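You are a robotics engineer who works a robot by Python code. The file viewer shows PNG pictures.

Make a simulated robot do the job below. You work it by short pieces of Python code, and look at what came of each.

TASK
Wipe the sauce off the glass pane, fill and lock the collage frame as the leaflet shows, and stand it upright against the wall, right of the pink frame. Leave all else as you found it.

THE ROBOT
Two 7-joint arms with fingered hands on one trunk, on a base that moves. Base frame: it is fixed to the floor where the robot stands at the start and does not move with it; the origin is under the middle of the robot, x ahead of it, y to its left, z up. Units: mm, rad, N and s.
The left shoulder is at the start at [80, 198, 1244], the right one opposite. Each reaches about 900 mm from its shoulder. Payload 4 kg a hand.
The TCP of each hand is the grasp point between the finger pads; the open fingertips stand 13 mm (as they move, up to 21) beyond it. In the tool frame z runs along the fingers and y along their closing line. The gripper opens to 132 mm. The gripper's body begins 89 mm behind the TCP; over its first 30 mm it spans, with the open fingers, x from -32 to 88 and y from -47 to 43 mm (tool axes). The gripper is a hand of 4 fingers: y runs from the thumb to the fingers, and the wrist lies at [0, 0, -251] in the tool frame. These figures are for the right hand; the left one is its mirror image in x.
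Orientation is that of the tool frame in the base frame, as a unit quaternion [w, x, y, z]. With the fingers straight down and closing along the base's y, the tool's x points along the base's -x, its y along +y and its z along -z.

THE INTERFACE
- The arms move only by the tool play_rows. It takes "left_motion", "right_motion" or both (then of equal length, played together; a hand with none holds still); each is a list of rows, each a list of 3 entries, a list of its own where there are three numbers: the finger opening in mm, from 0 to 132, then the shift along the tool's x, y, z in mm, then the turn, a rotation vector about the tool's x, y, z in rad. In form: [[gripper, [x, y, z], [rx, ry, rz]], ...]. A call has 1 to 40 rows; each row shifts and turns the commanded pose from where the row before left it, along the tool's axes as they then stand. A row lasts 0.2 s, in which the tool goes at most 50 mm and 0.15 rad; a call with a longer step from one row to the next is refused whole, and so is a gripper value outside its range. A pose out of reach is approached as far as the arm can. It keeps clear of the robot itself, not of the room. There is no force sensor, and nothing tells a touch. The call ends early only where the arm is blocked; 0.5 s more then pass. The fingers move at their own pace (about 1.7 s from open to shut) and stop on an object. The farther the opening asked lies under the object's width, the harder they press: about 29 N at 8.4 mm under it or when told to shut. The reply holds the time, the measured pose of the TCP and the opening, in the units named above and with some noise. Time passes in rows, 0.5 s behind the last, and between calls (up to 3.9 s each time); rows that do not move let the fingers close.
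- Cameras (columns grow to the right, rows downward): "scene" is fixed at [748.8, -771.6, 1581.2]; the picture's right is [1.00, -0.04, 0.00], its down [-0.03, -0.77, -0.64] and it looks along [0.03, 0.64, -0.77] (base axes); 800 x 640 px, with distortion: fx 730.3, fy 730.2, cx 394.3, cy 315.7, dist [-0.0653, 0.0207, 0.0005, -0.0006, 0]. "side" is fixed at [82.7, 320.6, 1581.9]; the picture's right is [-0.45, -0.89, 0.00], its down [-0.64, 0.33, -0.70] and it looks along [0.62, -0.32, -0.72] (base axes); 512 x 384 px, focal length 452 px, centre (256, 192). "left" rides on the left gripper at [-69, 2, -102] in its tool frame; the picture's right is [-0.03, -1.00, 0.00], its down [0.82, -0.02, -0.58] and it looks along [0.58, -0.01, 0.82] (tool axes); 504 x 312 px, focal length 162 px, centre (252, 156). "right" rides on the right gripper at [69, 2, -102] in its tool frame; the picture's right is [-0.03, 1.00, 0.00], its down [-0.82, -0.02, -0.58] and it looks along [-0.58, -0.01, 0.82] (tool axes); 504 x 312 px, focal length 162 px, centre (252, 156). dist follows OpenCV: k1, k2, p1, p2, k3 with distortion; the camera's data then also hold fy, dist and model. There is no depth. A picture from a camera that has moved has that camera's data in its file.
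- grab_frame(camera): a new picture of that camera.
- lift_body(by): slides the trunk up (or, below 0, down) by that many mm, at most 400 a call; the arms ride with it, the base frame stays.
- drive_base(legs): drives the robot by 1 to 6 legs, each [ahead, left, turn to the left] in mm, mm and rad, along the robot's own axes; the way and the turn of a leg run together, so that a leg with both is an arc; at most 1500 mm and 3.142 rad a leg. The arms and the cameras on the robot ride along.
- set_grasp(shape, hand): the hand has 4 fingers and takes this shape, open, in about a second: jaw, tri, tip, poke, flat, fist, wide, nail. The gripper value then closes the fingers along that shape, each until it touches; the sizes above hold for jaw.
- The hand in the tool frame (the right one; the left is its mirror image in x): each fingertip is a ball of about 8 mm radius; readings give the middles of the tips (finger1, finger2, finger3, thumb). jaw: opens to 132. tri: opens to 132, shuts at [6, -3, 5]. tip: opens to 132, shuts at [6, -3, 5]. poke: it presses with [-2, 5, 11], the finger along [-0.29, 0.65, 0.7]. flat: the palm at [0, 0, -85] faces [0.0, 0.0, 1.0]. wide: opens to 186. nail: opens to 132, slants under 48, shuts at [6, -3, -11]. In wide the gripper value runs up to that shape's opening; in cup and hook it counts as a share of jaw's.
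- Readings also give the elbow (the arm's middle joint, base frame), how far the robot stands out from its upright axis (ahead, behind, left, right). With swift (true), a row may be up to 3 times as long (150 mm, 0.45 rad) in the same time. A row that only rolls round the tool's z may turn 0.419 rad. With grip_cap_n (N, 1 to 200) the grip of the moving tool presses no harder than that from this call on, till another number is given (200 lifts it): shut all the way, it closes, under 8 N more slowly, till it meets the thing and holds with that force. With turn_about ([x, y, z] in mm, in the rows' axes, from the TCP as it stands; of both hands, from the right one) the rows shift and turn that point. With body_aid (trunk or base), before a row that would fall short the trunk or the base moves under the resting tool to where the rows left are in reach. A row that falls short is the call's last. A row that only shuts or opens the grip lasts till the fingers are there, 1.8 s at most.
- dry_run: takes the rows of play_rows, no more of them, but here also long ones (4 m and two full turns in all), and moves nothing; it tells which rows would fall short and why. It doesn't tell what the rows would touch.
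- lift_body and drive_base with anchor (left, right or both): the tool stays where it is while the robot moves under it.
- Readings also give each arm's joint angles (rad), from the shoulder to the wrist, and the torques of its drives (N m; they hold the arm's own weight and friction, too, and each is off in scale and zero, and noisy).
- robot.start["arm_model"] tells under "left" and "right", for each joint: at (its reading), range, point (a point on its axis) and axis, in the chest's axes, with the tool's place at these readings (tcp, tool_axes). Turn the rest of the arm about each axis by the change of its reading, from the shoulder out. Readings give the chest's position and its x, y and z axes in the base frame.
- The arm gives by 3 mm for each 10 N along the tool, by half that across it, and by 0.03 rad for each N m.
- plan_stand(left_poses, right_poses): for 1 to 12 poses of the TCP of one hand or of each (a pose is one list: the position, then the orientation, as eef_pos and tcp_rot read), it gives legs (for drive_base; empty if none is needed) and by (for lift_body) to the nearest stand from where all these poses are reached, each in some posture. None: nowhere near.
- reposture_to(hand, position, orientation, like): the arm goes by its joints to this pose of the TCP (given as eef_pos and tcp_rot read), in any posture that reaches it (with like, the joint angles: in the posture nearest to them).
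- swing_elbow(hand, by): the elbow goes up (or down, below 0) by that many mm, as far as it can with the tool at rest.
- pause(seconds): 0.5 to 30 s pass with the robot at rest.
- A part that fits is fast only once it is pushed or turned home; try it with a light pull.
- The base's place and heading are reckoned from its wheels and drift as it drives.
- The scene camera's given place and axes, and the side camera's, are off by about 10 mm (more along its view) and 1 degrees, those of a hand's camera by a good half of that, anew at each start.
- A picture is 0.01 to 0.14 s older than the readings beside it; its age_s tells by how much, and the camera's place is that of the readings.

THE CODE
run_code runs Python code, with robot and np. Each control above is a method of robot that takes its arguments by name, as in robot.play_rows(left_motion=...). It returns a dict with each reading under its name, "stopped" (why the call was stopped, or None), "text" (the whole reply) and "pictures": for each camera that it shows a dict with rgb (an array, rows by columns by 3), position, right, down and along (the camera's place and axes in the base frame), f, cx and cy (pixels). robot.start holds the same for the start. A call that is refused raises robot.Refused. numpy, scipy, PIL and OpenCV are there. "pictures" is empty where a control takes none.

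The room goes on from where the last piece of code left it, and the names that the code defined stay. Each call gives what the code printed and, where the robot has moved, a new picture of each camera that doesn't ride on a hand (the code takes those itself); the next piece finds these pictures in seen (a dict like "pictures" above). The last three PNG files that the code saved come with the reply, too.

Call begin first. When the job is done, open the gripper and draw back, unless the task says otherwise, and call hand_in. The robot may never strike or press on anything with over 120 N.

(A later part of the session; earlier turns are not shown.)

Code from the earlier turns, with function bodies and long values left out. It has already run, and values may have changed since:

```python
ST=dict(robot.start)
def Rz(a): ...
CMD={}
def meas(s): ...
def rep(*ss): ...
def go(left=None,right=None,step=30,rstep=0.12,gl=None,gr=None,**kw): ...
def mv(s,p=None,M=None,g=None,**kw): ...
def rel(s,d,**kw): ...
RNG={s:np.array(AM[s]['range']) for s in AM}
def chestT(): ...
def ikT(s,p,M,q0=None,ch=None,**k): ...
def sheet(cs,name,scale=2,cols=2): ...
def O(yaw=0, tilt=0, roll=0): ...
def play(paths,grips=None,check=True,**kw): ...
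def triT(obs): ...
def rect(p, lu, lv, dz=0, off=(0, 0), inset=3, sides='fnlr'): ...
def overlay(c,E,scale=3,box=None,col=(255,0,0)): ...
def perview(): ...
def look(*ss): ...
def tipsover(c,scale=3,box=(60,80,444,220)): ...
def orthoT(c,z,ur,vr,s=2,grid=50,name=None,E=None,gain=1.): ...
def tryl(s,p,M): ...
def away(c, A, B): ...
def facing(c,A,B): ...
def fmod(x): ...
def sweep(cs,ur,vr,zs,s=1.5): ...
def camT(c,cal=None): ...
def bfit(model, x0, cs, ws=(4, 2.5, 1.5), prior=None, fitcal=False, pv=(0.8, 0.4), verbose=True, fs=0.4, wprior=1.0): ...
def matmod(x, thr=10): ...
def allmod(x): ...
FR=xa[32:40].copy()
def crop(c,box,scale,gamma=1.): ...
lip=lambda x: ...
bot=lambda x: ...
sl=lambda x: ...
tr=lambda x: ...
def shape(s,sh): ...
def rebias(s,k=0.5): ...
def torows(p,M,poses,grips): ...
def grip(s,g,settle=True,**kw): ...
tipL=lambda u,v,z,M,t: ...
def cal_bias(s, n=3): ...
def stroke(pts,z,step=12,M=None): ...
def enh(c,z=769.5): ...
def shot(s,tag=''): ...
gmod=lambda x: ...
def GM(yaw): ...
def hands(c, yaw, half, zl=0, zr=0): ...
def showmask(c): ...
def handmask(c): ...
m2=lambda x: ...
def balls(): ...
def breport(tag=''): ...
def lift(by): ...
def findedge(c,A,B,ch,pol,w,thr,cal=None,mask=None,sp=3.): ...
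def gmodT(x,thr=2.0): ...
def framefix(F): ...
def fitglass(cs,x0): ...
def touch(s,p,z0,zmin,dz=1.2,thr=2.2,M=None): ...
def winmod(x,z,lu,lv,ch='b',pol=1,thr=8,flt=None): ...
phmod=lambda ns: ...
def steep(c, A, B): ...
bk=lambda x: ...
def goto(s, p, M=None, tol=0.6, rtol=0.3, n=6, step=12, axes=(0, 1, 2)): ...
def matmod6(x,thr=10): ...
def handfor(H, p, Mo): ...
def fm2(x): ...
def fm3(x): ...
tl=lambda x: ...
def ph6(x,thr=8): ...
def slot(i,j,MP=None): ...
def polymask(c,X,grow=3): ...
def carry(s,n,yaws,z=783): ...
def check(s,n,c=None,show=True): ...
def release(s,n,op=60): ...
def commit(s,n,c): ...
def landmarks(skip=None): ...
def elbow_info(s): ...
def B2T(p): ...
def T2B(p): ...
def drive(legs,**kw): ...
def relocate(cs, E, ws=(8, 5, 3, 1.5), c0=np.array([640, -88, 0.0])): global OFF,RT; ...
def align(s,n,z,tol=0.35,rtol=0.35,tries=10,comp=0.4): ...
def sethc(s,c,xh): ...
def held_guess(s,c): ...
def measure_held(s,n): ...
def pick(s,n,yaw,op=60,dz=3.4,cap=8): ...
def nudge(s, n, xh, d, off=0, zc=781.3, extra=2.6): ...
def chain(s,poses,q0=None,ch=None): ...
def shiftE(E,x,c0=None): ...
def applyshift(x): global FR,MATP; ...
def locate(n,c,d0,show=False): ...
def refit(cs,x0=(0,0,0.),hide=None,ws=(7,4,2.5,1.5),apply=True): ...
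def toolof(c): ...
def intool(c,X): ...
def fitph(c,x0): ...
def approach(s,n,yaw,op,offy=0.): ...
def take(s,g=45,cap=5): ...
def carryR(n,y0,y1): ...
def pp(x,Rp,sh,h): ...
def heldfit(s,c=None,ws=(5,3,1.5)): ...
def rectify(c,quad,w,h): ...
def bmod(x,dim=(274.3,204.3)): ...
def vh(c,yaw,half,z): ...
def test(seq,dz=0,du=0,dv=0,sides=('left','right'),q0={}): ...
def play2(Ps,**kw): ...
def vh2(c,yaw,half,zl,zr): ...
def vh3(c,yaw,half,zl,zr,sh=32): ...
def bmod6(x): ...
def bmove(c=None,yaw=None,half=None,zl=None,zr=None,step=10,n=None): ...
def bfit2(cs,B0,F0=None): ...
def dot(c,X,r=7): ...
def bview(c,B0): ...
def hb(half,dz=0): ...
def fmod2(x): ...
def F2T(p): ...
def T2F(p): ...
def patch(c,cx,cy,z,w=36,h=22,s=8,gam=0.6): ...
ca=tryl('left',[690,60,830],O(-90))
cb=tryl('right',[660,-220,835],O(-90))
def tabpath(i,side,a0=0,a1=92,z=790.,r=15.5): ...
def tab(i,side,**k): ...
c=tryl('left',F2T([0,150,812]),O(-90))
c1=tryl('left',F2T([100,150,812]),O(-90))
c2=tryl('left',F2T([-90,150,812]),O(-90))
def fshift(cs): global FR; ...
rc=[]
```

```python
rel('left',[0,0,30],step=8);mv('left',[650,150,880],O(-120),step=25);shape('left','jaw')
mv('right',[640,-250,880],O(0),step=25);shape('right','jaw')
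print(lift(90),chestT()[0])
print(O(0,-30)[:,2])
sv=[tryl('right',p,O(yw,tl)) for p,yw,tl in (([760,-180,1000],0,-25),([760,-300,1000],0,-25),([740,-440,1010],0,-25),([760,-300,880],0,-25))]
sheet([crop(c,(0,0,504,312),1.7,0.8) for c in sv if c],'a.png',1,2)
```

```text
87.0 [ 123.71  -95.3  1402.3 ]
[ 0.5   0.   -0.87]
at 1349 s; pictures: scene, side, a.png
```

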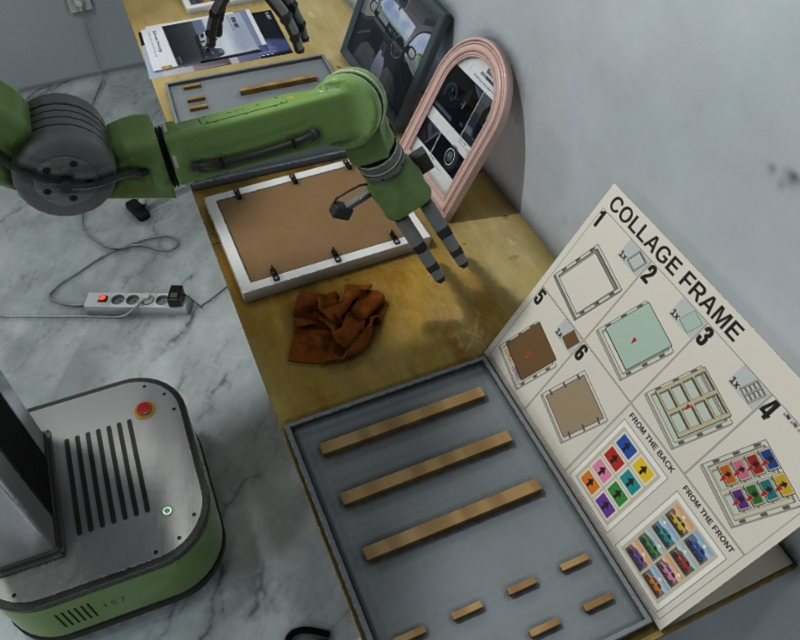

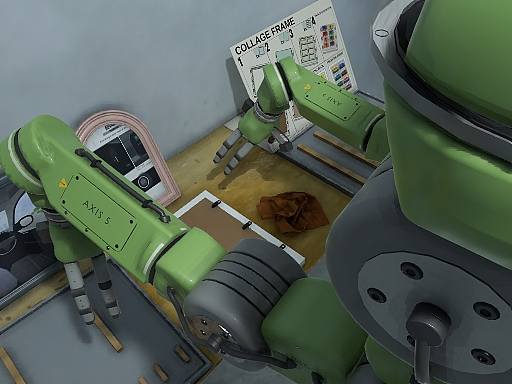

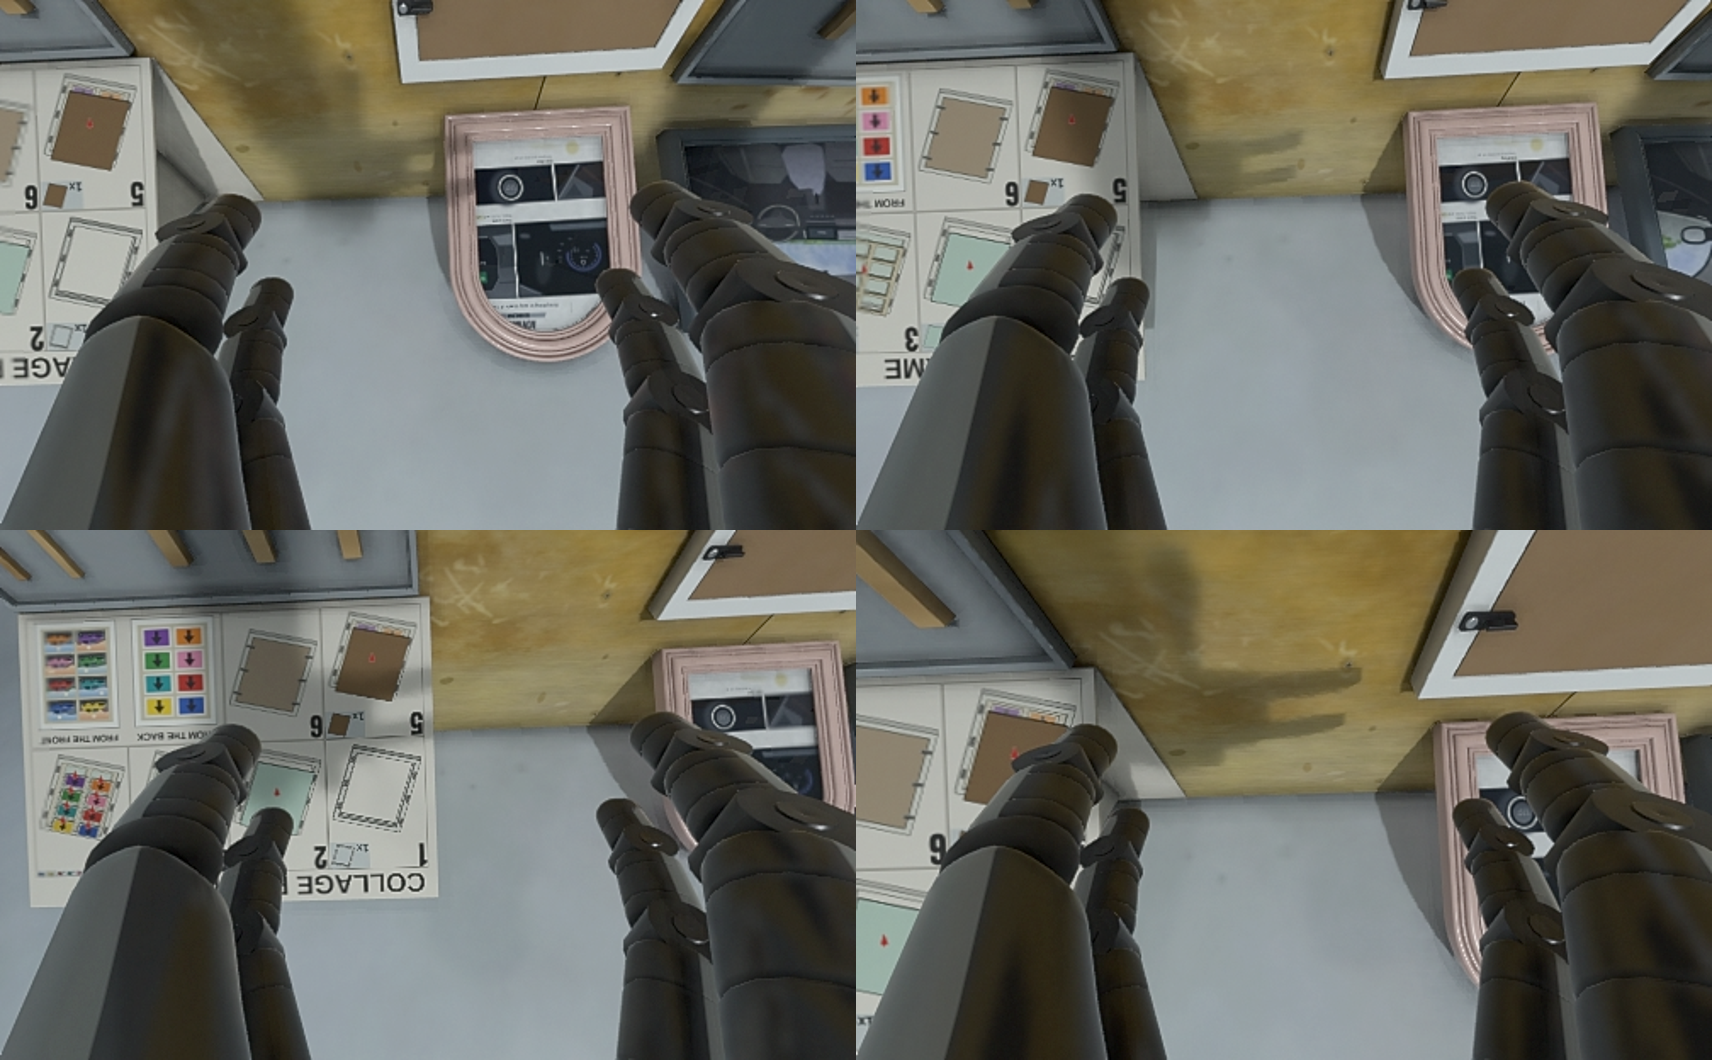

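```python
sheet([orthoT(c,751,(770,1040),(-490,-110),s=2.2,grid=20,gain=1.3) for c in sv],'a.png',1,2)
def px(k,x,y): return np.array([(x-856*(k%2))/1.7-0.2,(y-530*(k//2))/1.7-0.2])
for nm,obs in (('leaflet top left',[(1,1146,381),(2,438,897)]),('leaflet foot left',[(0,151,58),(1,1134,53),(2,429,597),(3,1094,668)]),('pink foot right',[(0,444,114),(1,1406,111),(2,661,649),(3,1440,722)]),('pink foot left',[(0,630,106),(1,1598,103),(2,842,641),(3,1679,713)]),('leaflet base far left',[(1,1198,198),(3,1186,798)])):
    print(nm,triT([(sv[k],px(k,x,y)) for k,x,y in obs]))
```

```text
leaflet top left (array([ 947.16, -439.11, 1015.47]), [1.0, 1.0])
leaflet foot left (array([ 793.63, -440.47,  752.58]), [0.3, 0.7, 0.3, 0.3])
pink foot right (array([ 855.04, -167.04,  755.7 ]), [0.7, 1.5, 0.5, 0.4])
pink foot left (array([849.35,  34.13, 760.28]), [0.5, 0.9, 0.6, 0.8])
leaflet base far left (array([ 983.38, -437.25,  753.64]), [0.3, 0.3])
at 1349 s; pictures: a.png
```

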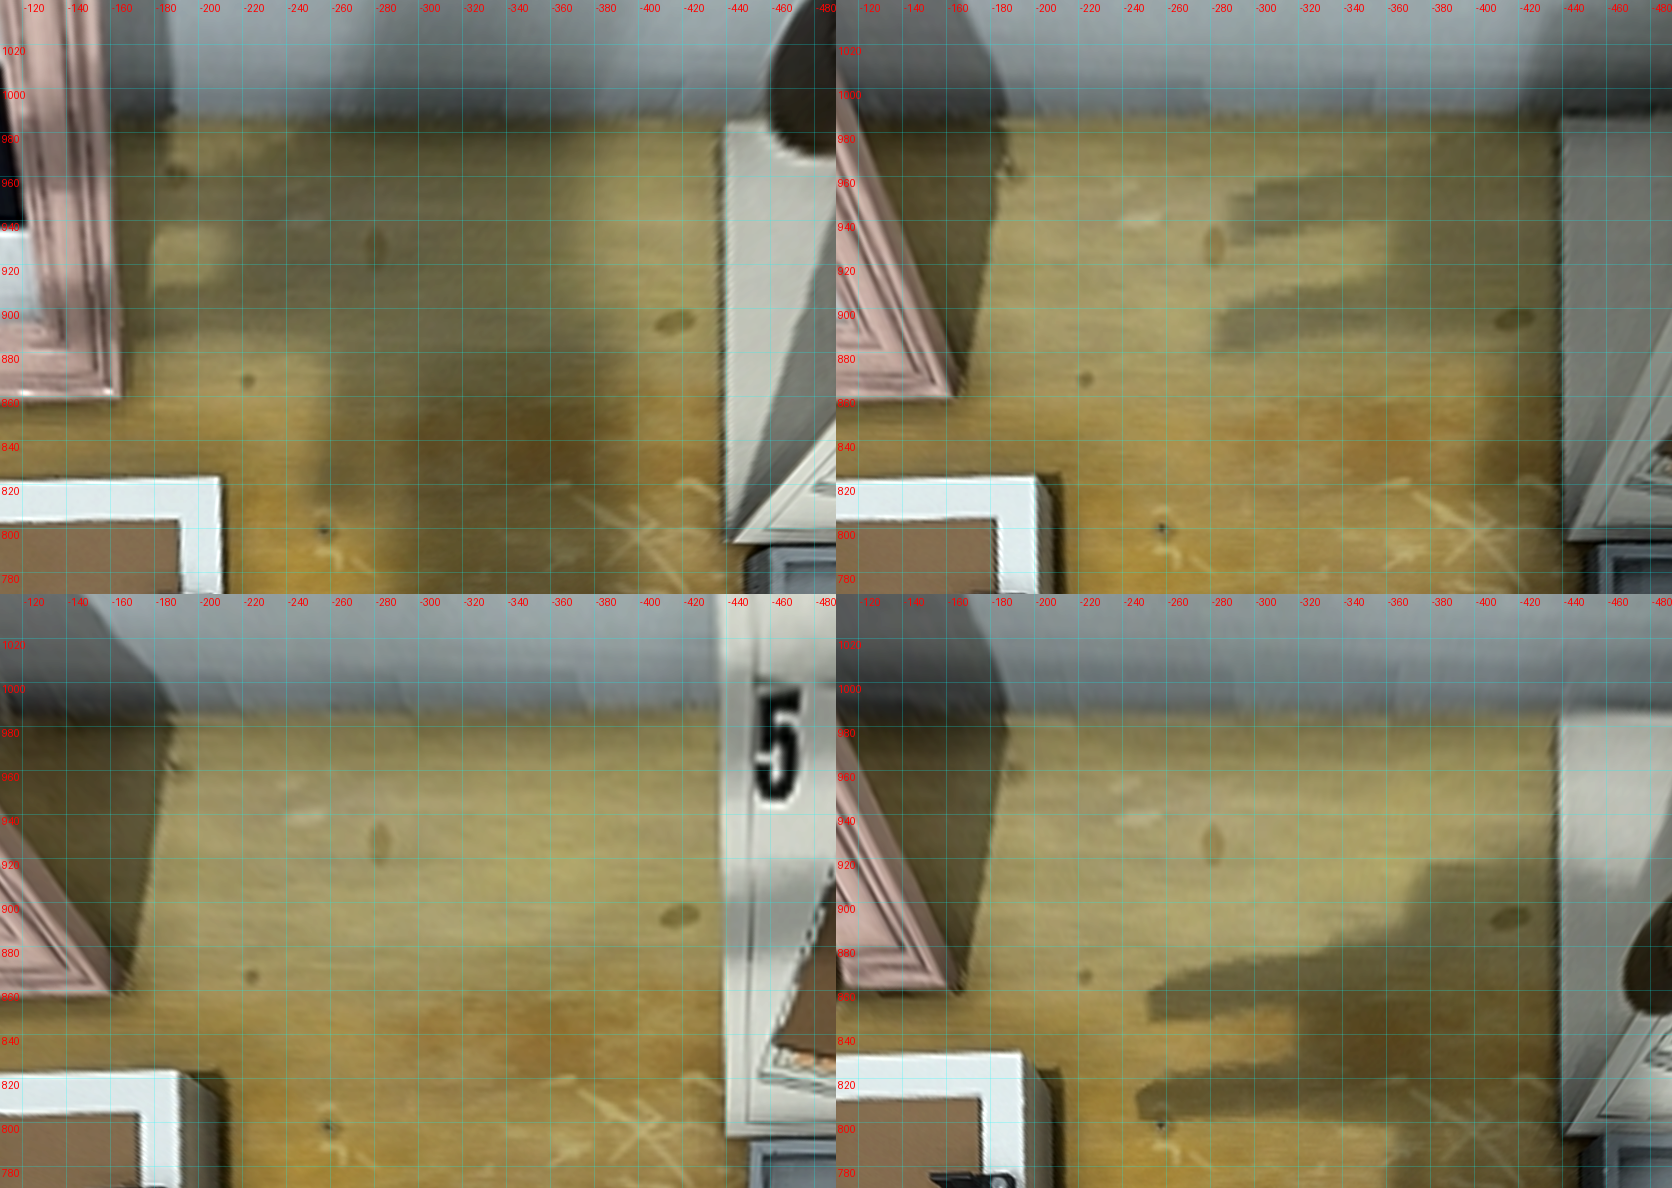

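```python
LF=FR[4];TH=23.;DEP=13.
def gpose(phi,E,sgn,yaw=0.,dep=DEP,extra=0.):
    # E: front-bottom edge's middle; phi: 0 lying, 90 upright; sgn: +1 tool y toward the back
    f=np.radians(phi);Z=Rz(yaw);d=Z@np.array([-np.cos(f),0,np.sin(f)]);n=Z@np.array([np.sin(f),0,np.cos(f)])
    ball=np.array(E,float)+(LF-dep)*d+TH/2*n
    g=np.radians(phi+extra);z=-Z@np.array([-np.cos(g),0,np.sin(g)]);y=sgn*Z@np.array([np.sin(g),0,np.cos(g)])
    return ball-5*z,np.c_[np.cross(y,z),y,z]
import time
def evalpath(s,poses,ch,q0):
    q=np.array(q0,float);Q=[]
    for k,(p,M) in enumerate(poses):
        q,e=ikT(s,p,M,q,ch,iters=60 if k==0 else 25)
        if e>1: return None
        Q.append(q.copy())
    Q=np.array(Q);mar=np.minimum(Q-RNG[s][:,0],RNG[s][:,1]-Q)[:,[0,4,5,6]].min();jump=np.abs(np.diff(Q,axis=0)).max()
    return Q,mar,jump
t0=time.time();res=[]
for s in ('right','left'):
  for sgn in (1,-1):
    for ub in (60,140):
      for vb in ((-90,110,260) if s=='right' else (-190,-90,60)):
        for zc in (1250,1350):
            ch=(np.array([ub,vb,zc]),np.eye(3));poses=[gpose(ph,[768-0.8*ph,-91,751],sgn) for ph in np.arange(90,-1,-7.5)]
            for q0 in ([0,0,1,0.8,2.4,2.,0],[0,0,1,0.8,0.7,-2.,0],[0,0,1,0.8,2.4,2.,2.5],[0,0,1,0.8,0.7,-2.,-2.5]):
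                r=evalpath(s,poses,ch,q0)
                if r: res.append((round(r[1],2),round(r[2],2),round(r[0][:,1].min(),2),s,sgn,ub,vb,zc,r[0][0].round(2),r[0][-1].round(2)))
print(time.time()-t0,len(res))
for r in sorted([r for r in res if r[1]<0.6],key=lambda r:-r[0])[:25]: print(r)
```

```text
11.48293399810791 48
(np.float64(0.6), np.float64(0.42), np.float64(-0.83), 'right', -1, 60, -90, 1350, array([-0.33,  0.87,  0.69,  0.22,  0.8 , -2.23, -2.01]), array([-1.21, -0.06,  0.14,  0.63, -1.38, -1.6 , -0.2 ]))
(np.float64(0.6), np.float64(0.42), np.float64(-0.83), 'left', -1, 60, -90, 1350, array([-0.33,  0.87,  0.69,  0.22,  0.8 , -2.23, -2.01]), array([-1.21, -0.05,  0.14,  0.62, -1.38, -1.6 , -0.2 ]))
(np.float64(0.53), np.float64(0.46), np.float64(-1.11), 'right', 1, 60, 110, 1350, array([ 0.01,  0.63,  0.99,  0.22,  0.86, -2.33,  0.85]), array([ 0.04, -0.35, -0.03,  1.06, -0.34,  1.05, -0.25]))
(np.float64(0.52), np.float64(0.42), np.float64(-0.82), 'right', -1, 60, -90, 1350, array([-0.33,  0.87,  0.69,  0.23,  2.34,  2.24, -0.47]), array([-1.21, -0.06,  0.14,  0.62,  0.82,  1.6 ,  1.99]))
(np.float64(0.52), np.float64(0.44), np.float64(-0.97), 'left', -1, 60, -190, 1350, array([-0.17,  0.68,  0.89,  0.28,  0.87, -2.34, -2.1 ]), array([-0.92, -0.25, -0.02,  0.98, -1.7 , -1.37, -0.22]))
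(np.float64(0.52), np.float64(0.42), np.float64(-0.82), 'left', -1, 60, -90, 1350, array([-0.33,  0.87,  0.69,  0.23,  2.34,  2.24, -0.46]), array([-1.21, -0.05,  0.14,  0.62,  0.82,  1.6 ,  2.  ]))
(np.float64(0.5), np.float64(0.41), np.float64(-0.93), 'right', 1, 60, 260, 1350, array([ 0.26,  0.77,  0.82,  0.23,  0.83, -2.28,  0.56]), array([ 1.12, -0.18,  0.13,  0.77,  2.36, -1.52, -2.03]))
(np.float64(0.43), np.float64(0.49), np.float64(-0.92), 'right', 1, 60, -90, 1250, array([-0.33,  1.06,  0.75,  0.07,  0.92, -2.41,  1.25]), array([-1.21, -0.49,  0.48,  1.11, -1.31, -1.48,  2.5 ]))
(np.float64(0.43), np.float64(0.49), np.float64(-0.91), 'left', 1, 60, -90, 1250, array([-0.33,  1.07,  0.75,  0.07,  0.92, -2.41,  1.25]), array([-1.21, -0.49,  0.48,  1.1 , -1.31, -1.48,  2.5 ]))
(np.float64(0.43), np.float64(0.44), np.float64(-1.02), 'left', -1, 60, -190, 1350, array([-0.17,  0.68,  0.91,  0.23,  2.29,  2.32, -0.68]), array([-0.92, -0.26,  0.02,  0.96,  0.66,  1.37,  2.15]))
(np.float64(0.38), np.float64(0.47), np.float64(-0.89), 'right', -1, 60, -90, 1250, array([-0.33,  1.05,  0.74,  0.12,  2.19,  2.46, -0.62]), array([-1.21, -0.47,  0.44,  1.14,  0.97,  1.48,  1.63]))
(np.float64(0.38), np.float64(0.47), np.float64(-0.91), 'right', -1, 60, -90, 1250, array([-0.33,  1.05,  0.74,  0.11,  0.95, -2.45, -1.86]), array([-1.21, -0.49,  0.48,  1.11, -1.31, -1.48, -0.64]))
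(np.float64(0.38), np.float64(0.47), np.float64(-0.89), 'left', -1, 60, -90, 1250, array([-0.33,  1.05,  0.73,  0.12,  2.19,  2.46, -0.62]), array([-1.21, -0.47,  0.44,  1.13,  0.97,  1.48,  1.63]))
(np.float64(0.38), np.float64(0.47), np.float64(-0.91), 'left', -1, 60, -90, 1250, array([-0.33,  1.05,  0.74,  0.11,  0.95, -2.45, -1.86]), array([-1.21, -0.48,  0.48,  1.1 , -1.31, -1.48, -0.64]))
(np.float64(0.36), np.float64(0.44), np.float64(-0.91), 'right', 1, 60, 260, 1250, array([ 0.26,  0.96,  0.87,  0.1 ,  0.98, -2.5 ,  0.72]), array([ 1.12, -0.51,  0.27,  1.34,  2.18, -1.38, -1.69]))
(np.float64(0.34), np.float64(0.45), np.float64(-0.5), 'right', -1, 60, -90, 1350, array([-0.33,  0.88,  0.47,  0.54,  0.93, -2.43, -1.88]), array([-1.21,  0.07, -0.17,  0.84, -1.38, -1.58, -0.24]))
(np.float64(0.34), np.float64(0.45), np.float64(-0.94), 'left', 1, 60, -190, 1250, array([-0.17,  0.89,  0.98,  0.07,  1.  , -2.52,  1.17]), array([-0.92, -0.53,  0.07,  1.54, -1.59, -1.18,  2.49]))
(np.float64(0.34), np.float64(0.45), np.float64(-0.5), 'left', -1, 60, -90, 1350, array([-0.33,  0.88,  0.47,  0.54,  0.93, -2.43, -1.88]), array([-1.21,  0.08, -0.17,  0.83, -1.37, -1.59, -0.24]))
(np.float64(0.33), np.float64(0.45), np.float64(-0.92), 'left', -1, 60, -190, 1250, array([-0.17,  0.88,  0.98,  0.08,  2.13,  2.53, -0.84]), array([-0.92, -0.52,  0.04,  1.55,  0.9 ,  1.18,  1.84]))
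(np.float64(0.31), np.float64(0.55), np.float64(-0.96), 'right', 1, 60, 110, 1250, array([ 0.  ,  0.83,  1.05,  0.07,  1.03, -2.56,  1.02]), array([ 0.04, -0.54, -0.15,  1.71, -0.24,  0.64, -0.1 ]))
(np.float64(0.29), np.float64(0.41), np.float64(-0.95), 'left', -1, 60, -190, 1250, array([-0.17,  0.88,  0.96,  0.12,  1.04, -2.56, -1.94]), array([-0.92, -0.53,  0.08,  1.53, -1.59, -1.18, -0.65]))
(np.float64(0.28), np.float64(0.4), np.float64(-0.53), 'left', -1, 140, 60, 1250, array([-0.62,  1.03,  0.72,  0.2 ,  2.14,  2.53, -0.39]), array([-1.59, -0.03,  0.5 ,  0.56,  0.95,  1.93,  1.48]))
(np.float64(0.28), np.float64(0.4), np.float64(-0.57), 'left', -1, 140, 60, 1250, array([-0.62,  1.04,  0.76,  0.1 ,  0.95, -2.45, -1.58]), array([-1.59, -0.04,  0.56,  0.49, -0.94, -1.93, -0.39]))
(np.float64(0.27), np.float64(0.38), np.float64(-0.93), 'right', -1, 140, -90, 1350, array([-0.38,  0.37,  1.2 ,  0.36,  2.15,  2.51, -0.61]), array([-1.6 , -0.13,  0.21,  0.62,  0.96,  1.93,  1.81]))
(np.float64(0.27), np.float64(0.36), np.float64(-0.97), 'right', -1, 140, -90, 1350, array([-0.38,  0.37,  1.22,  0.33,  0.97, -2.49, -1.78]), array([-1.6 , -0.14,  0.24,  0.59, -0.92, -1.93, -0.07]))
at 1349 s; pictures: none, as the robot has not moved
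```

```python
res=[];t0=time.time()
def wd(poses,ch,s='right'):
    sh=ch[0]+[78,198 if s=='left' else -198,0];return np.array([np.linalg.norm(p-251*M[:,2]-sh) for p,M in poses])
for sgn in (1,-1):
  for ub in (-60,-20,20):
    for vb in (-90,-20,50,200,300):
      for zc in (1260,1320,1380):
        for sl in (110,170):
            ch=(np.array([ub,vb,zc]),np.eye(3));poses=[gpose(ph,[768-sl*(ph/90)**2,-91,751],sgn) for ph in np.arange(90,-1,-7.5)]
            w=wd(poses,ch)
            if w.min()<425 or w.max()>680: continue
            r=evalpath('right',poses,ch,[0,0,1,0.8,2.4,2.,0 if sgn<0 else 2.5])
            if r and r[2]<0.7: res.append((round(r[1],2),round(r[2],2),round(r[0][:,1].min(),2),int(w.min()),int(w.max()),sgn,ub,vb,zc,sl,r[0][0].round(2),r[0][-1].round(2)))
print(time.time()-t0,len(res))
for r in sorted(res,key=lambda r:-r[3])[:30]: print(*r)
```

```text
0.8838903903961182 0
at 1349 s; pictures: none, as the robot has not moved
```

```python
for ub,vb,zc,sl in ((20,-90,1320,110),(-20,-90,1320,170),(-20,50,1320,110),(20,-90,1400,110),(20,-90,1400,0)):
    ch=(np.array([ub,vb,zc]),np.eye(3));poses=[gpose(ph,[768-sl*(ph/90)**2,-91,751],-1) for ph in np.arange(90,-1,-7.5)]
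    print(ub,vb,zc,sl,wd(poses,ch).round())
    q=np.array([0,0,1,0.8,2.4,2.,0])
    for (p,M),ph in zip(poses,np.arange(90,-1,-7.5)):
        q,e=ikT('right',p,M,q,ch)
        if ph%15==0: print('   ',ph,round(e),q.round(2))
```

```text
20 -90 1320 110 [605. 553. 503. 455. 414. 383. 367. 369. 390. 428. 478. 538. 603.]
    90.0 0 [-0.33  0.92  0.7   0.2   2.3   2.3  -0.51]
    75.0 0 [-0.4   0.26  1.26  0.51  2.23  2.25 -0.44]
    60.0 0 [-0.51 -0.27  1.39  0.96  2.25  1.98 -0.21]
    45.0 0 [-0.65 -0.62  1.24  1.34  2.22  1.57  0.15]
    30.0 0 [-0.82 -0.72  0.94  1.46  1.97  1.19  0.7 ]
    15.0 0 [-0.97 -0.57  0.59  1.31  1.43  1.1   1.37]
    0.0 0 [-1.04 -0.14  0.18  0.83  0.82  1.39  1.95]
-20 -90 1320 170 [586. 544. 501. 461. 425. 399. 385. 387. 407. 442. 491. 548. 612.]
    90.0 0 [-0.34  0.78  0.87  0.22  2.24  2.38 -0.55]
    75.0 0 [-0.41  0.25  1.26  0.53  2.22  2.26 -0.44]
    60.0 0 [-0.49 -0.21  1.34  0.95  2.25  1.97 -0.22]
    45.0 0 [-0.61 -0.52  1.19  1.3   2.25  1.56  0.12]
    30.0 0 [-0.74 -0.62  0.91  1.42  2.05  1.14  0.64]
    15.0 0 [-0.85 -0.47  0.53  1.3   1.48  0.97  1.36]
    0.0 0 [-0.9  -0.03  0.08  0.82  0.75  1.27  2.04]
-20 50 1320 110 [614. 560. 506. 454. 407. 370. 348. 346. 365. 402. 454. 515. 582.]
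    90.0 0 [-0.09  1.01  0.62  0.15  2.35  2.23 -0.7 ]
    75.0 0 [-0.11  0.26  1.3   0.45  2.35  2.18 -0.66]
    60.0 0 [-0.14 -0.34  1.47  0.93  2.47  1.88 -0.47]
    45.0 0 [-0.19 -0.74  1.31  1.38  2.6   1.38 -0.2 ]
    30.0 0 [-0.25 -0.88  0.97  1.56  2.58  0.76  0.22]
    15.0 0 [-0.32 -0.56  0.24  1.67  1.66  0.36  1.38]
    0.0 0 [-0.35 -0.13 -0.24  1.25  0.29  0.88  2.51]
20 -90 1400 110 [612. 562. 514. 471. 437. 416. 410. 422. 451. 495. 549. 611. 677.]
    90.0 0 [-0.33  0.84  0.6   0.26  2.43  2.1  -0.38]
    75.0 0 [-0.4   0.18  1.12  0.61  2.35  2.04 -0.3 ]
    60.0 0 [-0.51 -0.29  1.2   1.01  2.35  1.76 -0.07]
    45.0 0 [-0.65 -0.57  1.05  1.29  2.27  1.35  0.33]
    30.0 0 [-0.82 -0.59  0.75  1.32  1.91  1.04  0.95]
    15.0 0 [-0.97 -0.35  0.36  1.09  1.26  1.08  1.67]
    0.0 30 [-1.04  0.45 -0.27  0.19  0.57  1.63  2.34]
20 -90 1400 0 [716. 648. 583. 526. 478. 444. 428. 432. 457. 497. 550. 611. 677.]
    90.0 63 [-0.28  1.25 -0.09  0.53  2.53  1.99 -0.32]
    75.0 0 [-0.35  0.86 -0.01  1.12  2.32  2.13 -0.4 ]
    60.0 0 [-0.46  0.38  0.07  1.66  2.25  2.01 -0.28]
    45.0 0 [-0.6   0.06 -0.02  1.93  2.26  1.55  0.12]
    30.0 0 [-0.79 -0.11 -0.17  1.89  1.98  1.1   0.77]
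    15.0 0 [-0.96 -0.02 -0.31  1.49  1.3   1.07  1.61]
    0.0 30 [-1.04  0.23 -0.16  0.47  0.65  1.52  2.22]
at 1349 s; pictures: none, as the robot has not moved
```

```python
go(left=(np.array([620,200,1020.]),O(-90)),right=(np.array([700,-250,1020.]),O(0)),step=25)
shape('right','poke');print(lift(-150),chestT()[0]);drive([[70,0,0]])
ca=tryl('right',[740,-160,835],O(0));cb=tryl('right',[760,-91,830],O(0))
relocate([ca,cb],fmod2(FR))
a=F2T([155.4+12,0,0]);print(a)
print(goto('right',[a[0],a[1],795],O(0),tol=1,rtol=0.6,n=3));c=look('right')[0];rep('right')
sheet([crop(c,(60,20,444,312),3,0.8)],'a.png',1,1)
```

```text
-150.89999999999986 [ 123.07  -96.77 1256.7 ]
base [191.92 -95.08   0.  ] heading -0.11
drift [ 0.04 -0.3   0.03] n 519 med 0.4
[822.53 -87.98   0.  ]
(array([-0.09, -0.07, -0.3 ]), array([-0.25, -0.07, -0.16]), 2)
right p [822.47 -87.96 794.8 ] err [-0.06  0.02 -0.2 ] rerr [-0.25 -0.07 -0.16] open 0.1 q [-0.36  0.77  0.29  0.5   2.53  1.89  1.33]
at 1366 s; pictures: scene, side, a.png
```

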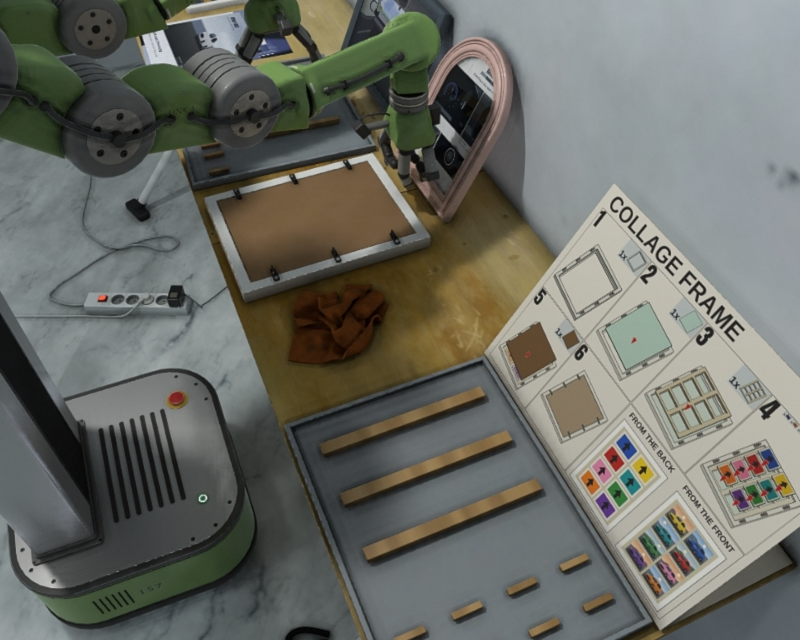

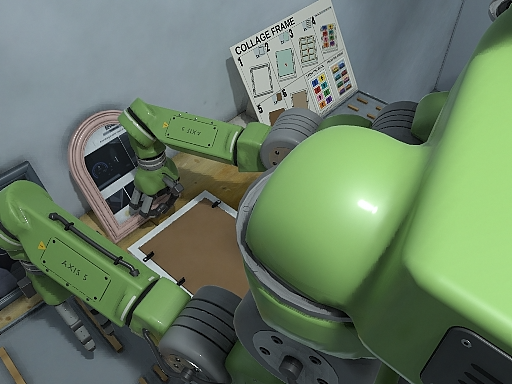

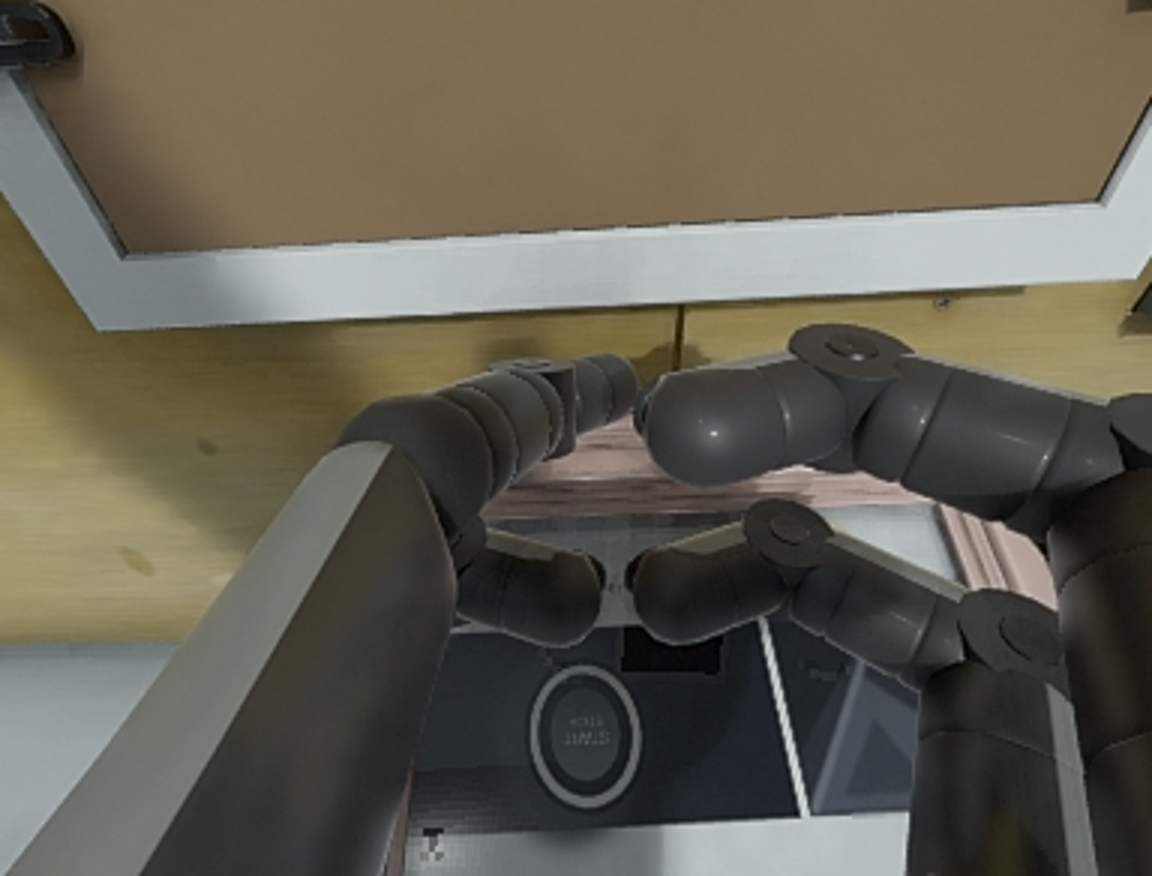

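```python
M=O(0);path=[(np.array([a[0],a[1],z]),M) for z in (789,783,778,775.5)]+[(np.array([a[0]-d,a[1]-0.019*d,775.5]),M) for d in np.r_[2,4,6,np.arange(9,52,3.5)]]
play({'right':path});rep('right');p=CMD['right'][0]
play({'right':[(p+[3,0,1],M),(p+[6,0,8],M),(p+[6,0,25],M),(p+[0,0,45],M)]})
c1=look('right')[0];c2=tryl('right',[640,-91,850],O(0));c3=tryl('right',[600,-110,870],O(90))
x=bfit(lambda x:fmod2(np.r_[x[:2],FR[2],x[2]]),[FR[0]-47,FR[1],FR[3]],[c for c in (c1,c2,c3) if c],ws=(9,6,3.5,2,1.2),verbose=False);print(x);perview()
FR=np.r_[x[:2],FR[2],x[2],FR[4:]]
sheet([overlay(c,fmod2(FR),1.7) for c in (c2,c3) if c],'a.png',1,2)
```

```text
right p [771.36 -88.86 776.1 ] err [-0.17  0.09  0.6 ] rerr [ 0.19 -0.27 -0.05] open 0.1 q [-0.39  0.45  0.5   0.71  2.46  2.03  1.28]
[609.17 -90.63   0.89]
{311: (410, 0.22), 312: (348, 0.18), 313: (311, 0.1)}
at 1378 s; pictures: scene, side, a.png
```

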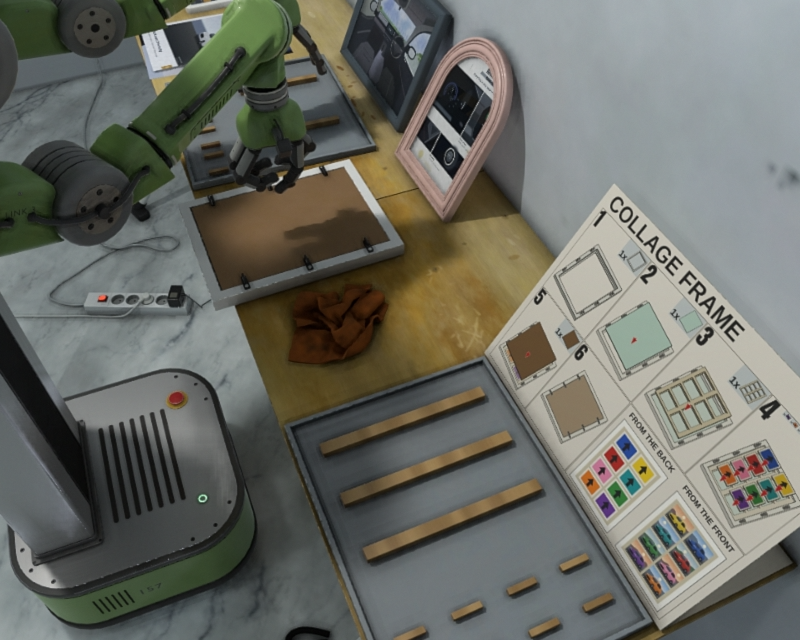

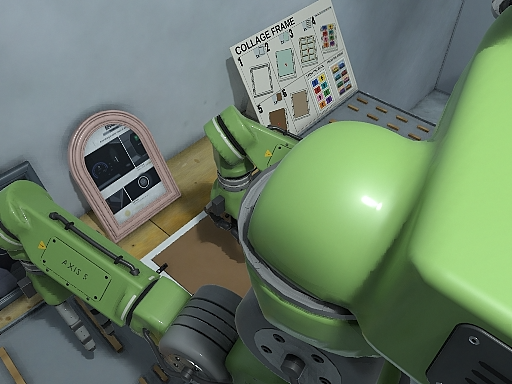

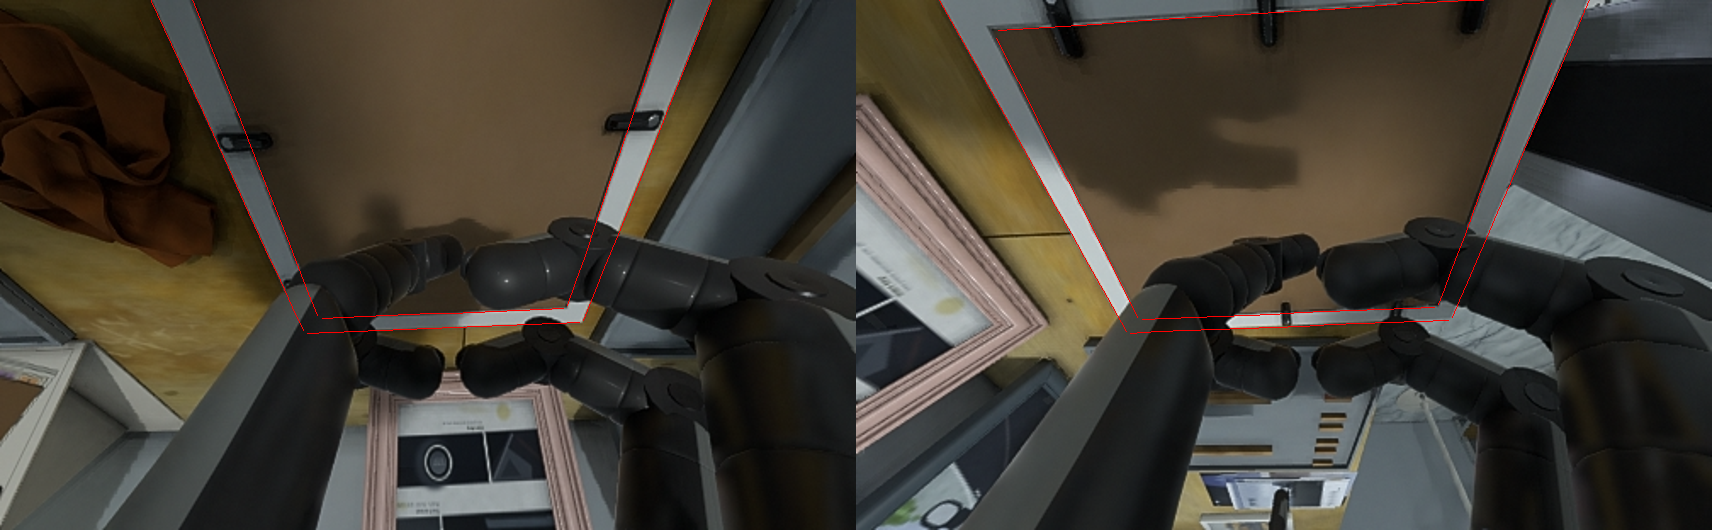

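```python
mv('right',[680,-91,890],O(90),step=20);shape('right','jaw');grip('right',50,grip_cap_n=200)
drive([[-282,0,0]]);rep();print(chestT()[0])
E0=F2T([LF/2,0,751]);YW=FR[3];print(E0)
def wpose(w,phi):
    M=gpose(phi,E0,-1,YW)[1];return np.array(w,float)+251*M[:,2],M
def wpath(ph):
    u=np.interp(ph,[0,20,45,70,90],[150,215,310,385,420]);z=np.interp(ph,[0,20,45,70,90],[790,900,1020,1100,1135]);return wpose([u,-96,z],ph)
poses=[wpath(ph) for ph in np.arange(90,-1,-5)]+[(gpose(0,E0,-1,YW)[0]-[d,0,0],gpose(0,E0,-1,YW)[1]) for d in (60,30,0)]+[gpose(ph,E0,-1,YW) for ph in np.arange(5,76,5)]
ch=chestT();w=wd(poses,ch);q=np.array(ST['right_joint angles'])
for (p,M),d in zip(poses,w):
    q,e=ikT('right',p,M,q,ch);print(p.round(),round(d),round(e),q.round(2))
```

```text
base [-97.74 -96.28   0.  ] heading -0.26
left p [408.58 203.17 869.7 ] err [0. 0. 0.] rerr [ 0. -0. -0.] open 131.7 q [ 0.24 -0.26  1.45  0.68  0.88 -2.36  0.65]
right p [394.49 -91.62 889.9 ] err [0. 0. 0.] rerr [-0.  0. -0.] open 50.3 q [-0.46 -0.1   1.33  0.68  2.18  2.47 -0.5 ]
[ -90.25  -92.41 1260.6 ]
[764.51 -88.2  751.  ]
[420. -96. 884.] 490 0 [-0.43  0.02  1.24  0.63  2.22  2.42 -0.51]
[433. -96. 876.] 485 0 [-0.44 -0.01  1.18  0.73  2.26  2.3  -0.44]
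[446. -95. 870.] 480 0 [-0.45 -0.04  1.14  0.81  2.3   2.19 -0.36]
[459. -95. 866.] 475 0 [-0.45 -0.06  1.1   0.89  2.33  2.07 -0.3 ]
[471. -95. 864.] 471 0 [-0.46 -0.09  1.06  0.95  2.35  1.96 -0.23]
[476. -94. 857.] 464 0 [-0.48 -0.13  1.02  1.03  2.38  1.84 -0.15]
[480. -94. 851.] 458 0 [-0.49 -0.18  0.98  1.09  2.39  1.71 -0.07]
[484. -94. 846.] 453 0 [-0.51 -0.22  0.95  1.15  2.39  1.59  0.01]
[486. -93. 844.] 449 0 [-0.53 -0.26  0.91  1.2   2.38  1.47  0.09]
[487. -93. 843.] 447 0 [-0.55 -0.29  0.87  1.25  2.36  1.35  0.18]
[483. -93. 835.] 447 0 [-0.58 -0.33  0.82  1.29  2.32  1.22  0.31]
[478. -93. 828.] 449 0 [-0.61 -0.36  0.76  1.32  2.25  1.1   0.45]
[470. -93. 822.] 454 0 [-0.64 -0.38  0.7   1.35  2.15  1.    0.61]
[461. -92. 818.] 460 0 [-0.68 -0.4   0.63  1.37  2.01  0.92  0.79]
[451. -92. 814.] 468 0 [-0.71 -0.4   0.55  1.39  1.83  0.87  0.99]
[441. -92. 808.] 483 0 [-0.75 -0.37  0.45  1.39  1.62  0.85  1.21]
[430. -92. 801.] 498 0 [-0.79 -0.34  0.36  1.37  1.4   0.88  1.42]
[416. -92. 796.] 516 0 [-0.83 -0.31  0.28  1.34  1.19  0.95  1.6 ]
[401. -92. 790.] 534 0 [-0.88 -0.27  0.2   1.29  1.    1.06  1.73]
[402. -93. 762.] 559 0 [-0.88 -0.19  0.14  1.18  0.92  1.1   1.84]
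[432. -93. 762.] 568 0 [-0.79 -0.13  0.13  1.13  0.88  1.01  1.9 ]
[462. -93. 762.] 579 0 [-0.72 -0.05  0.11  1.06  0.84  0.94  1.96]
[464. -93. 789.] 540 0 [-0.72 -0.18  0.25  1.23  1.16  0.82  1.69]
[468. -93. 815.] 504 0 [-0.7  -0.28  0.39  1.32  1.47  0.78  1.37]
[475. -93. 840.] 473 0 [-0.68 -0.36  0.55  1.37  1.76  0.81  1.05]
[484. -93. 865.] 449 0 [-0.65 -0.39  0.69  1.38  1.99  0.89  0.77]
[495. -92. 889.] 432 0 [-0.61 -0.39  0.81  1.37  2.15  1.01  0.53]
[508. -92. 912.] 424 0 [-0.58 -0.36  0.91  1.33  2.25  1.16  0.33]
[523. -92. 934.] 425 0 [-0.54 -0.28  0.99  1.26  2.3   1.32  0.16]
[540. -92. 954.] 435 0 [-0.51 -0.18  1.04  1.16  2.33  1.47  0.03]
[559. -91. 973.] 453 0 [-0.47 -0.04  1.07  1.04  2.34  1.61 -0.08]
[579. -91. 990.] 479 0 [-0.44  0.12  1.07  0.88  2.35  1.72 -0.16]
[ 600.  -91. 1006.] 511 0 [-0.41  0.32  1.03  0.72  2.36  1.8  -0.23]
[ 623.  -90. 1019.] 548 0 [-0.38  0.54  0.93  0.55  2.38  1.85 -0.26]
[ 647.  -90. 1030.] 588 0 [-0.35  0.82  0.75  0.37  2.42  1.84 -0.28]
[ 672.  -90. 1039.] 631 0 [-0.33  1.24  0.35  0.21  2.49  1.76 -0.24]
[ 697.  -89. 1046.] 676 34 [-0.31  1.68 -0.26  0.26  2.58  1.68 -0.21]
at 1387 s; pictures: scene, side
```

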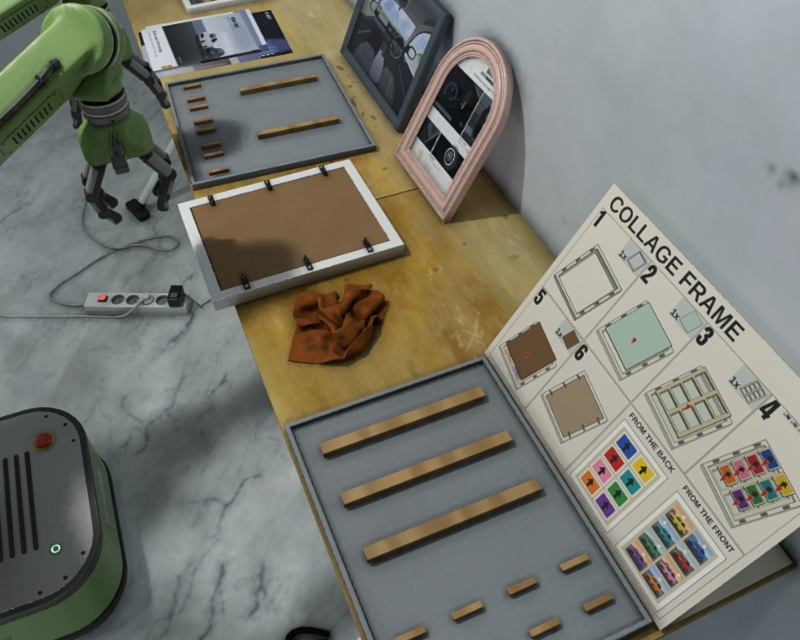

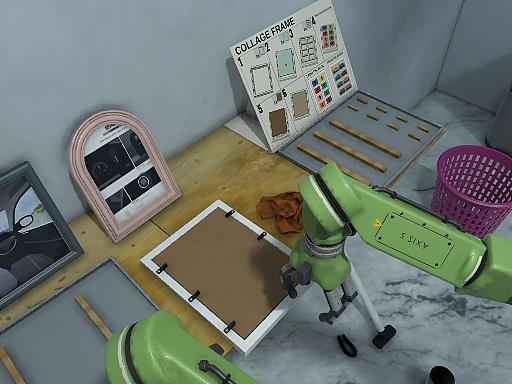

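```python
ca=tryl('right',[520,-91,870],O(90));cb=tryl('left',[520,60,870],O(-90));mv('left',[440,230,900],step=25)
relocate([ca,cb],fmod2(FR))
mv('right',[560,-91,960],O(90),step=25)
go(right=gpose(60,E0,-1,YW),step=25)
for a_,b_ in ((57,39),(36,15)):
    play({'right':[gpose(ph,E0,-1,YW) for ph in np.arange(a_,b_-1,-3)]});rep('right')
go(right=(gpose(15,E0,-1,YW)[0]+[-50,0,0],gpose(10,E0,-1,YW)[1]),step=15)
p0,M0=gpose(0,E0,-1,YW);go(right=(p0+[-50,0,0],M0),step=12);rep('right');c=look('right')[0]
sheet([overlay(c,fmod2(FR),2.5)],'a.png',1,1)
```

```text
drift [-1.   -0.72 -0.16] n 534 med 0.25
right p [535.79 -89.25 951.3 ] err [-0.73  2.51  0.86] rerr [ 0.26 -0.15  0.16] open 50.3 q [-0.52 -0.13  0.88  1.33  2.3   1.52  0.  ]
right p [472.81 -90.45 840.9 ] err [-2.31  2.27  0.44] rerr [ 0.04 -0.16 -0.02] open 50.3 q [-0.69 -0.3   0.43  1.47  1.78  0.84  1.  ]
right p [410.01 -92.05 761.5 ] err [-1.82  0.88 -1.  ] rerr [-0.13 -0.09 -0.09] open 50.3 q [-0.86 -0.16  0.08  1.23  0.93  1.07  1.82]
at 1404 s; pictures: scene, side, a.png
```

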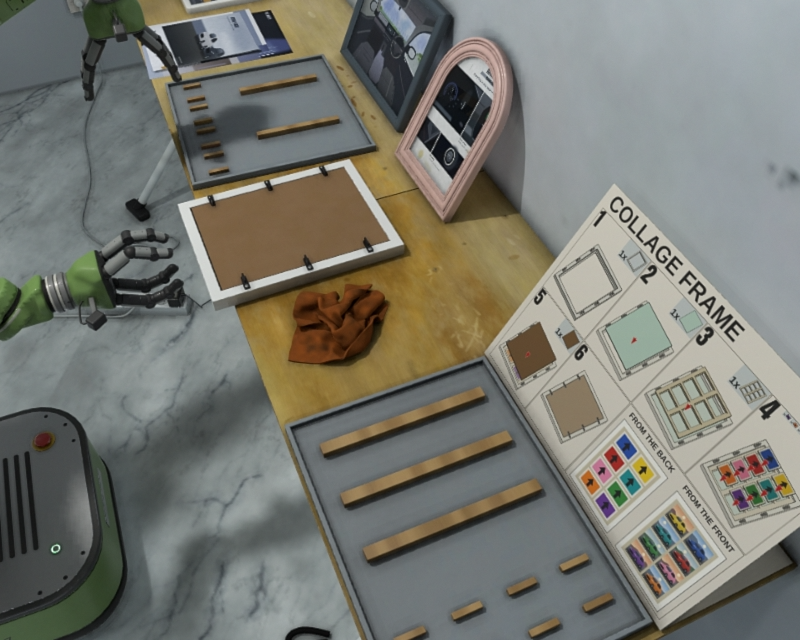

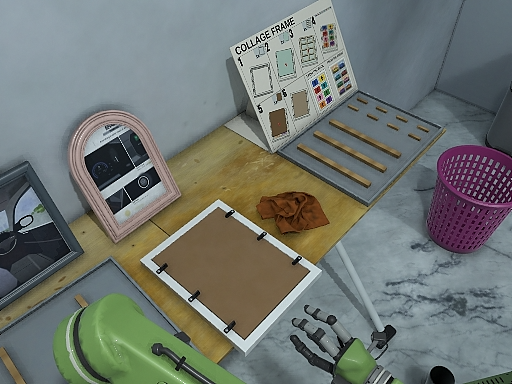

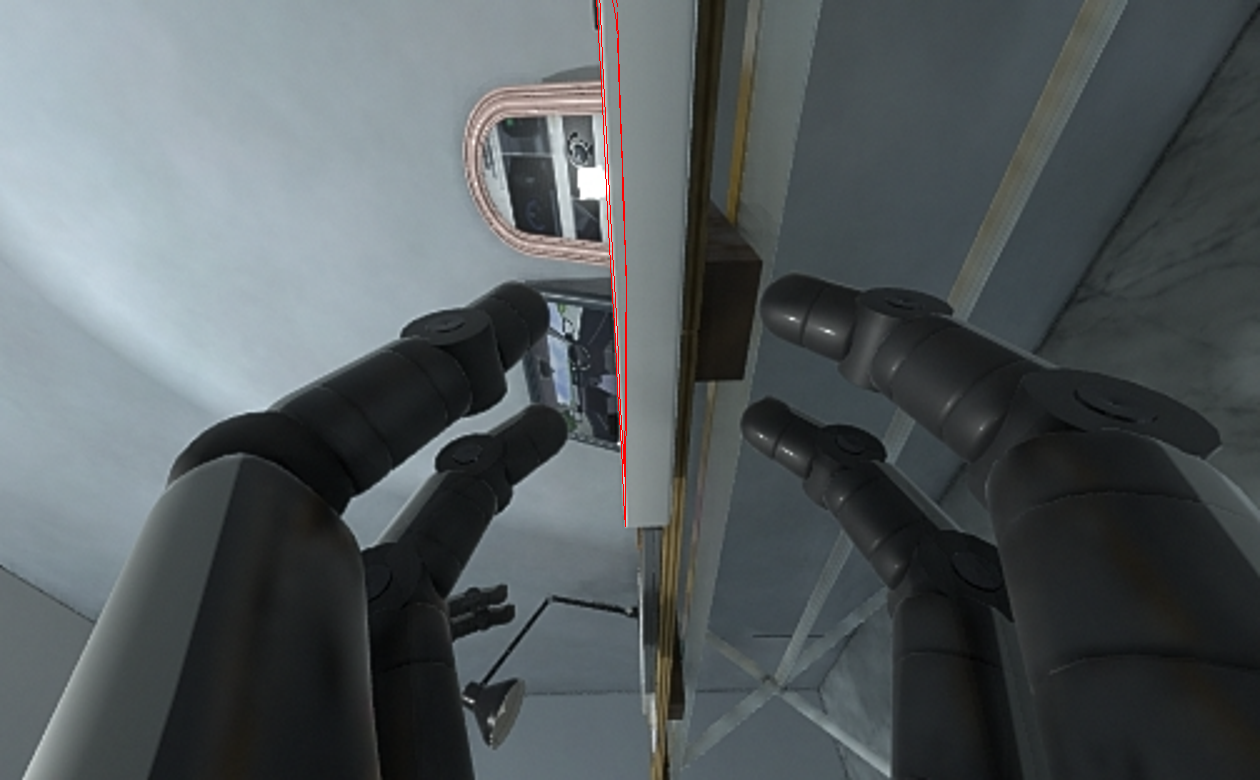

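```python
rebias('right',0.6)
go(right=(p0+[-20,0,0],M0),step=8);print(goto('right',p0,M0,tol=0.9,rtol=0.5,n=3,step=5));rep('right');c=look('right')[0]
def nearface(x): 
    P=np.r_[x[0],FR[1],x[1],FR[3]]
    return [(a,b,'gray',0,10) for a,b in rect(P,FR[4],FR[5],sides='n')]+[(a,b,'gray',0,10) for a,b in rect(P,FR[4],FR[5],dz=-22,sides='n')]
pm,Mm=meas('right');tips=[pm+Mm@np.array(t_) for t_ in ST['right_fingertips']];print(np.round(tips,1))
cl_=tryl('left',[470,-10,900],O(-90))
x=bfit(lambda x:fmod2(np.r_[x[:2],FR[2],x[2]]),[FR[0],FR[1],FR[3]],[cl_],ws=(4,2,1.2),pv=None,verbose=False);print(x,FR[:4])
sheet([overlay(c,nearface([FR[0],FR[2]]),3,(120,40,400,260)),overlay(cl_,fmod2(FR)+[(t_-[0,3,0],t_+[0,3,0]) for t_ in tips],4,(150,0,360,165))],'a.png',1,2)
```

```text
(array([ 0.1 ,  0.35, -0.3 ]), array([ 0.3 , -0.28, -0.2 ]), 1)
right p [461.94 -92.57 762.2 ] err [ 0.1   0.35 -0.3 ] rerr [ 0.3  -0.28 -0.2 ] open 50.3 q [-0.73 -0.04  0.07  1.13  0.87  0.94  1.93]
[[ 466.5 -109.6  729.1]
 [ 466.6  -74.9  728.7]
 [ 466.2  -75.1  795.7]
 [ 466.8 -110.4  795.1]]
[611.4  -89.84   0.88] [609.17 -90.63 773.56   0.89]
at 1411 s; pictures: scene, side, a.png
```

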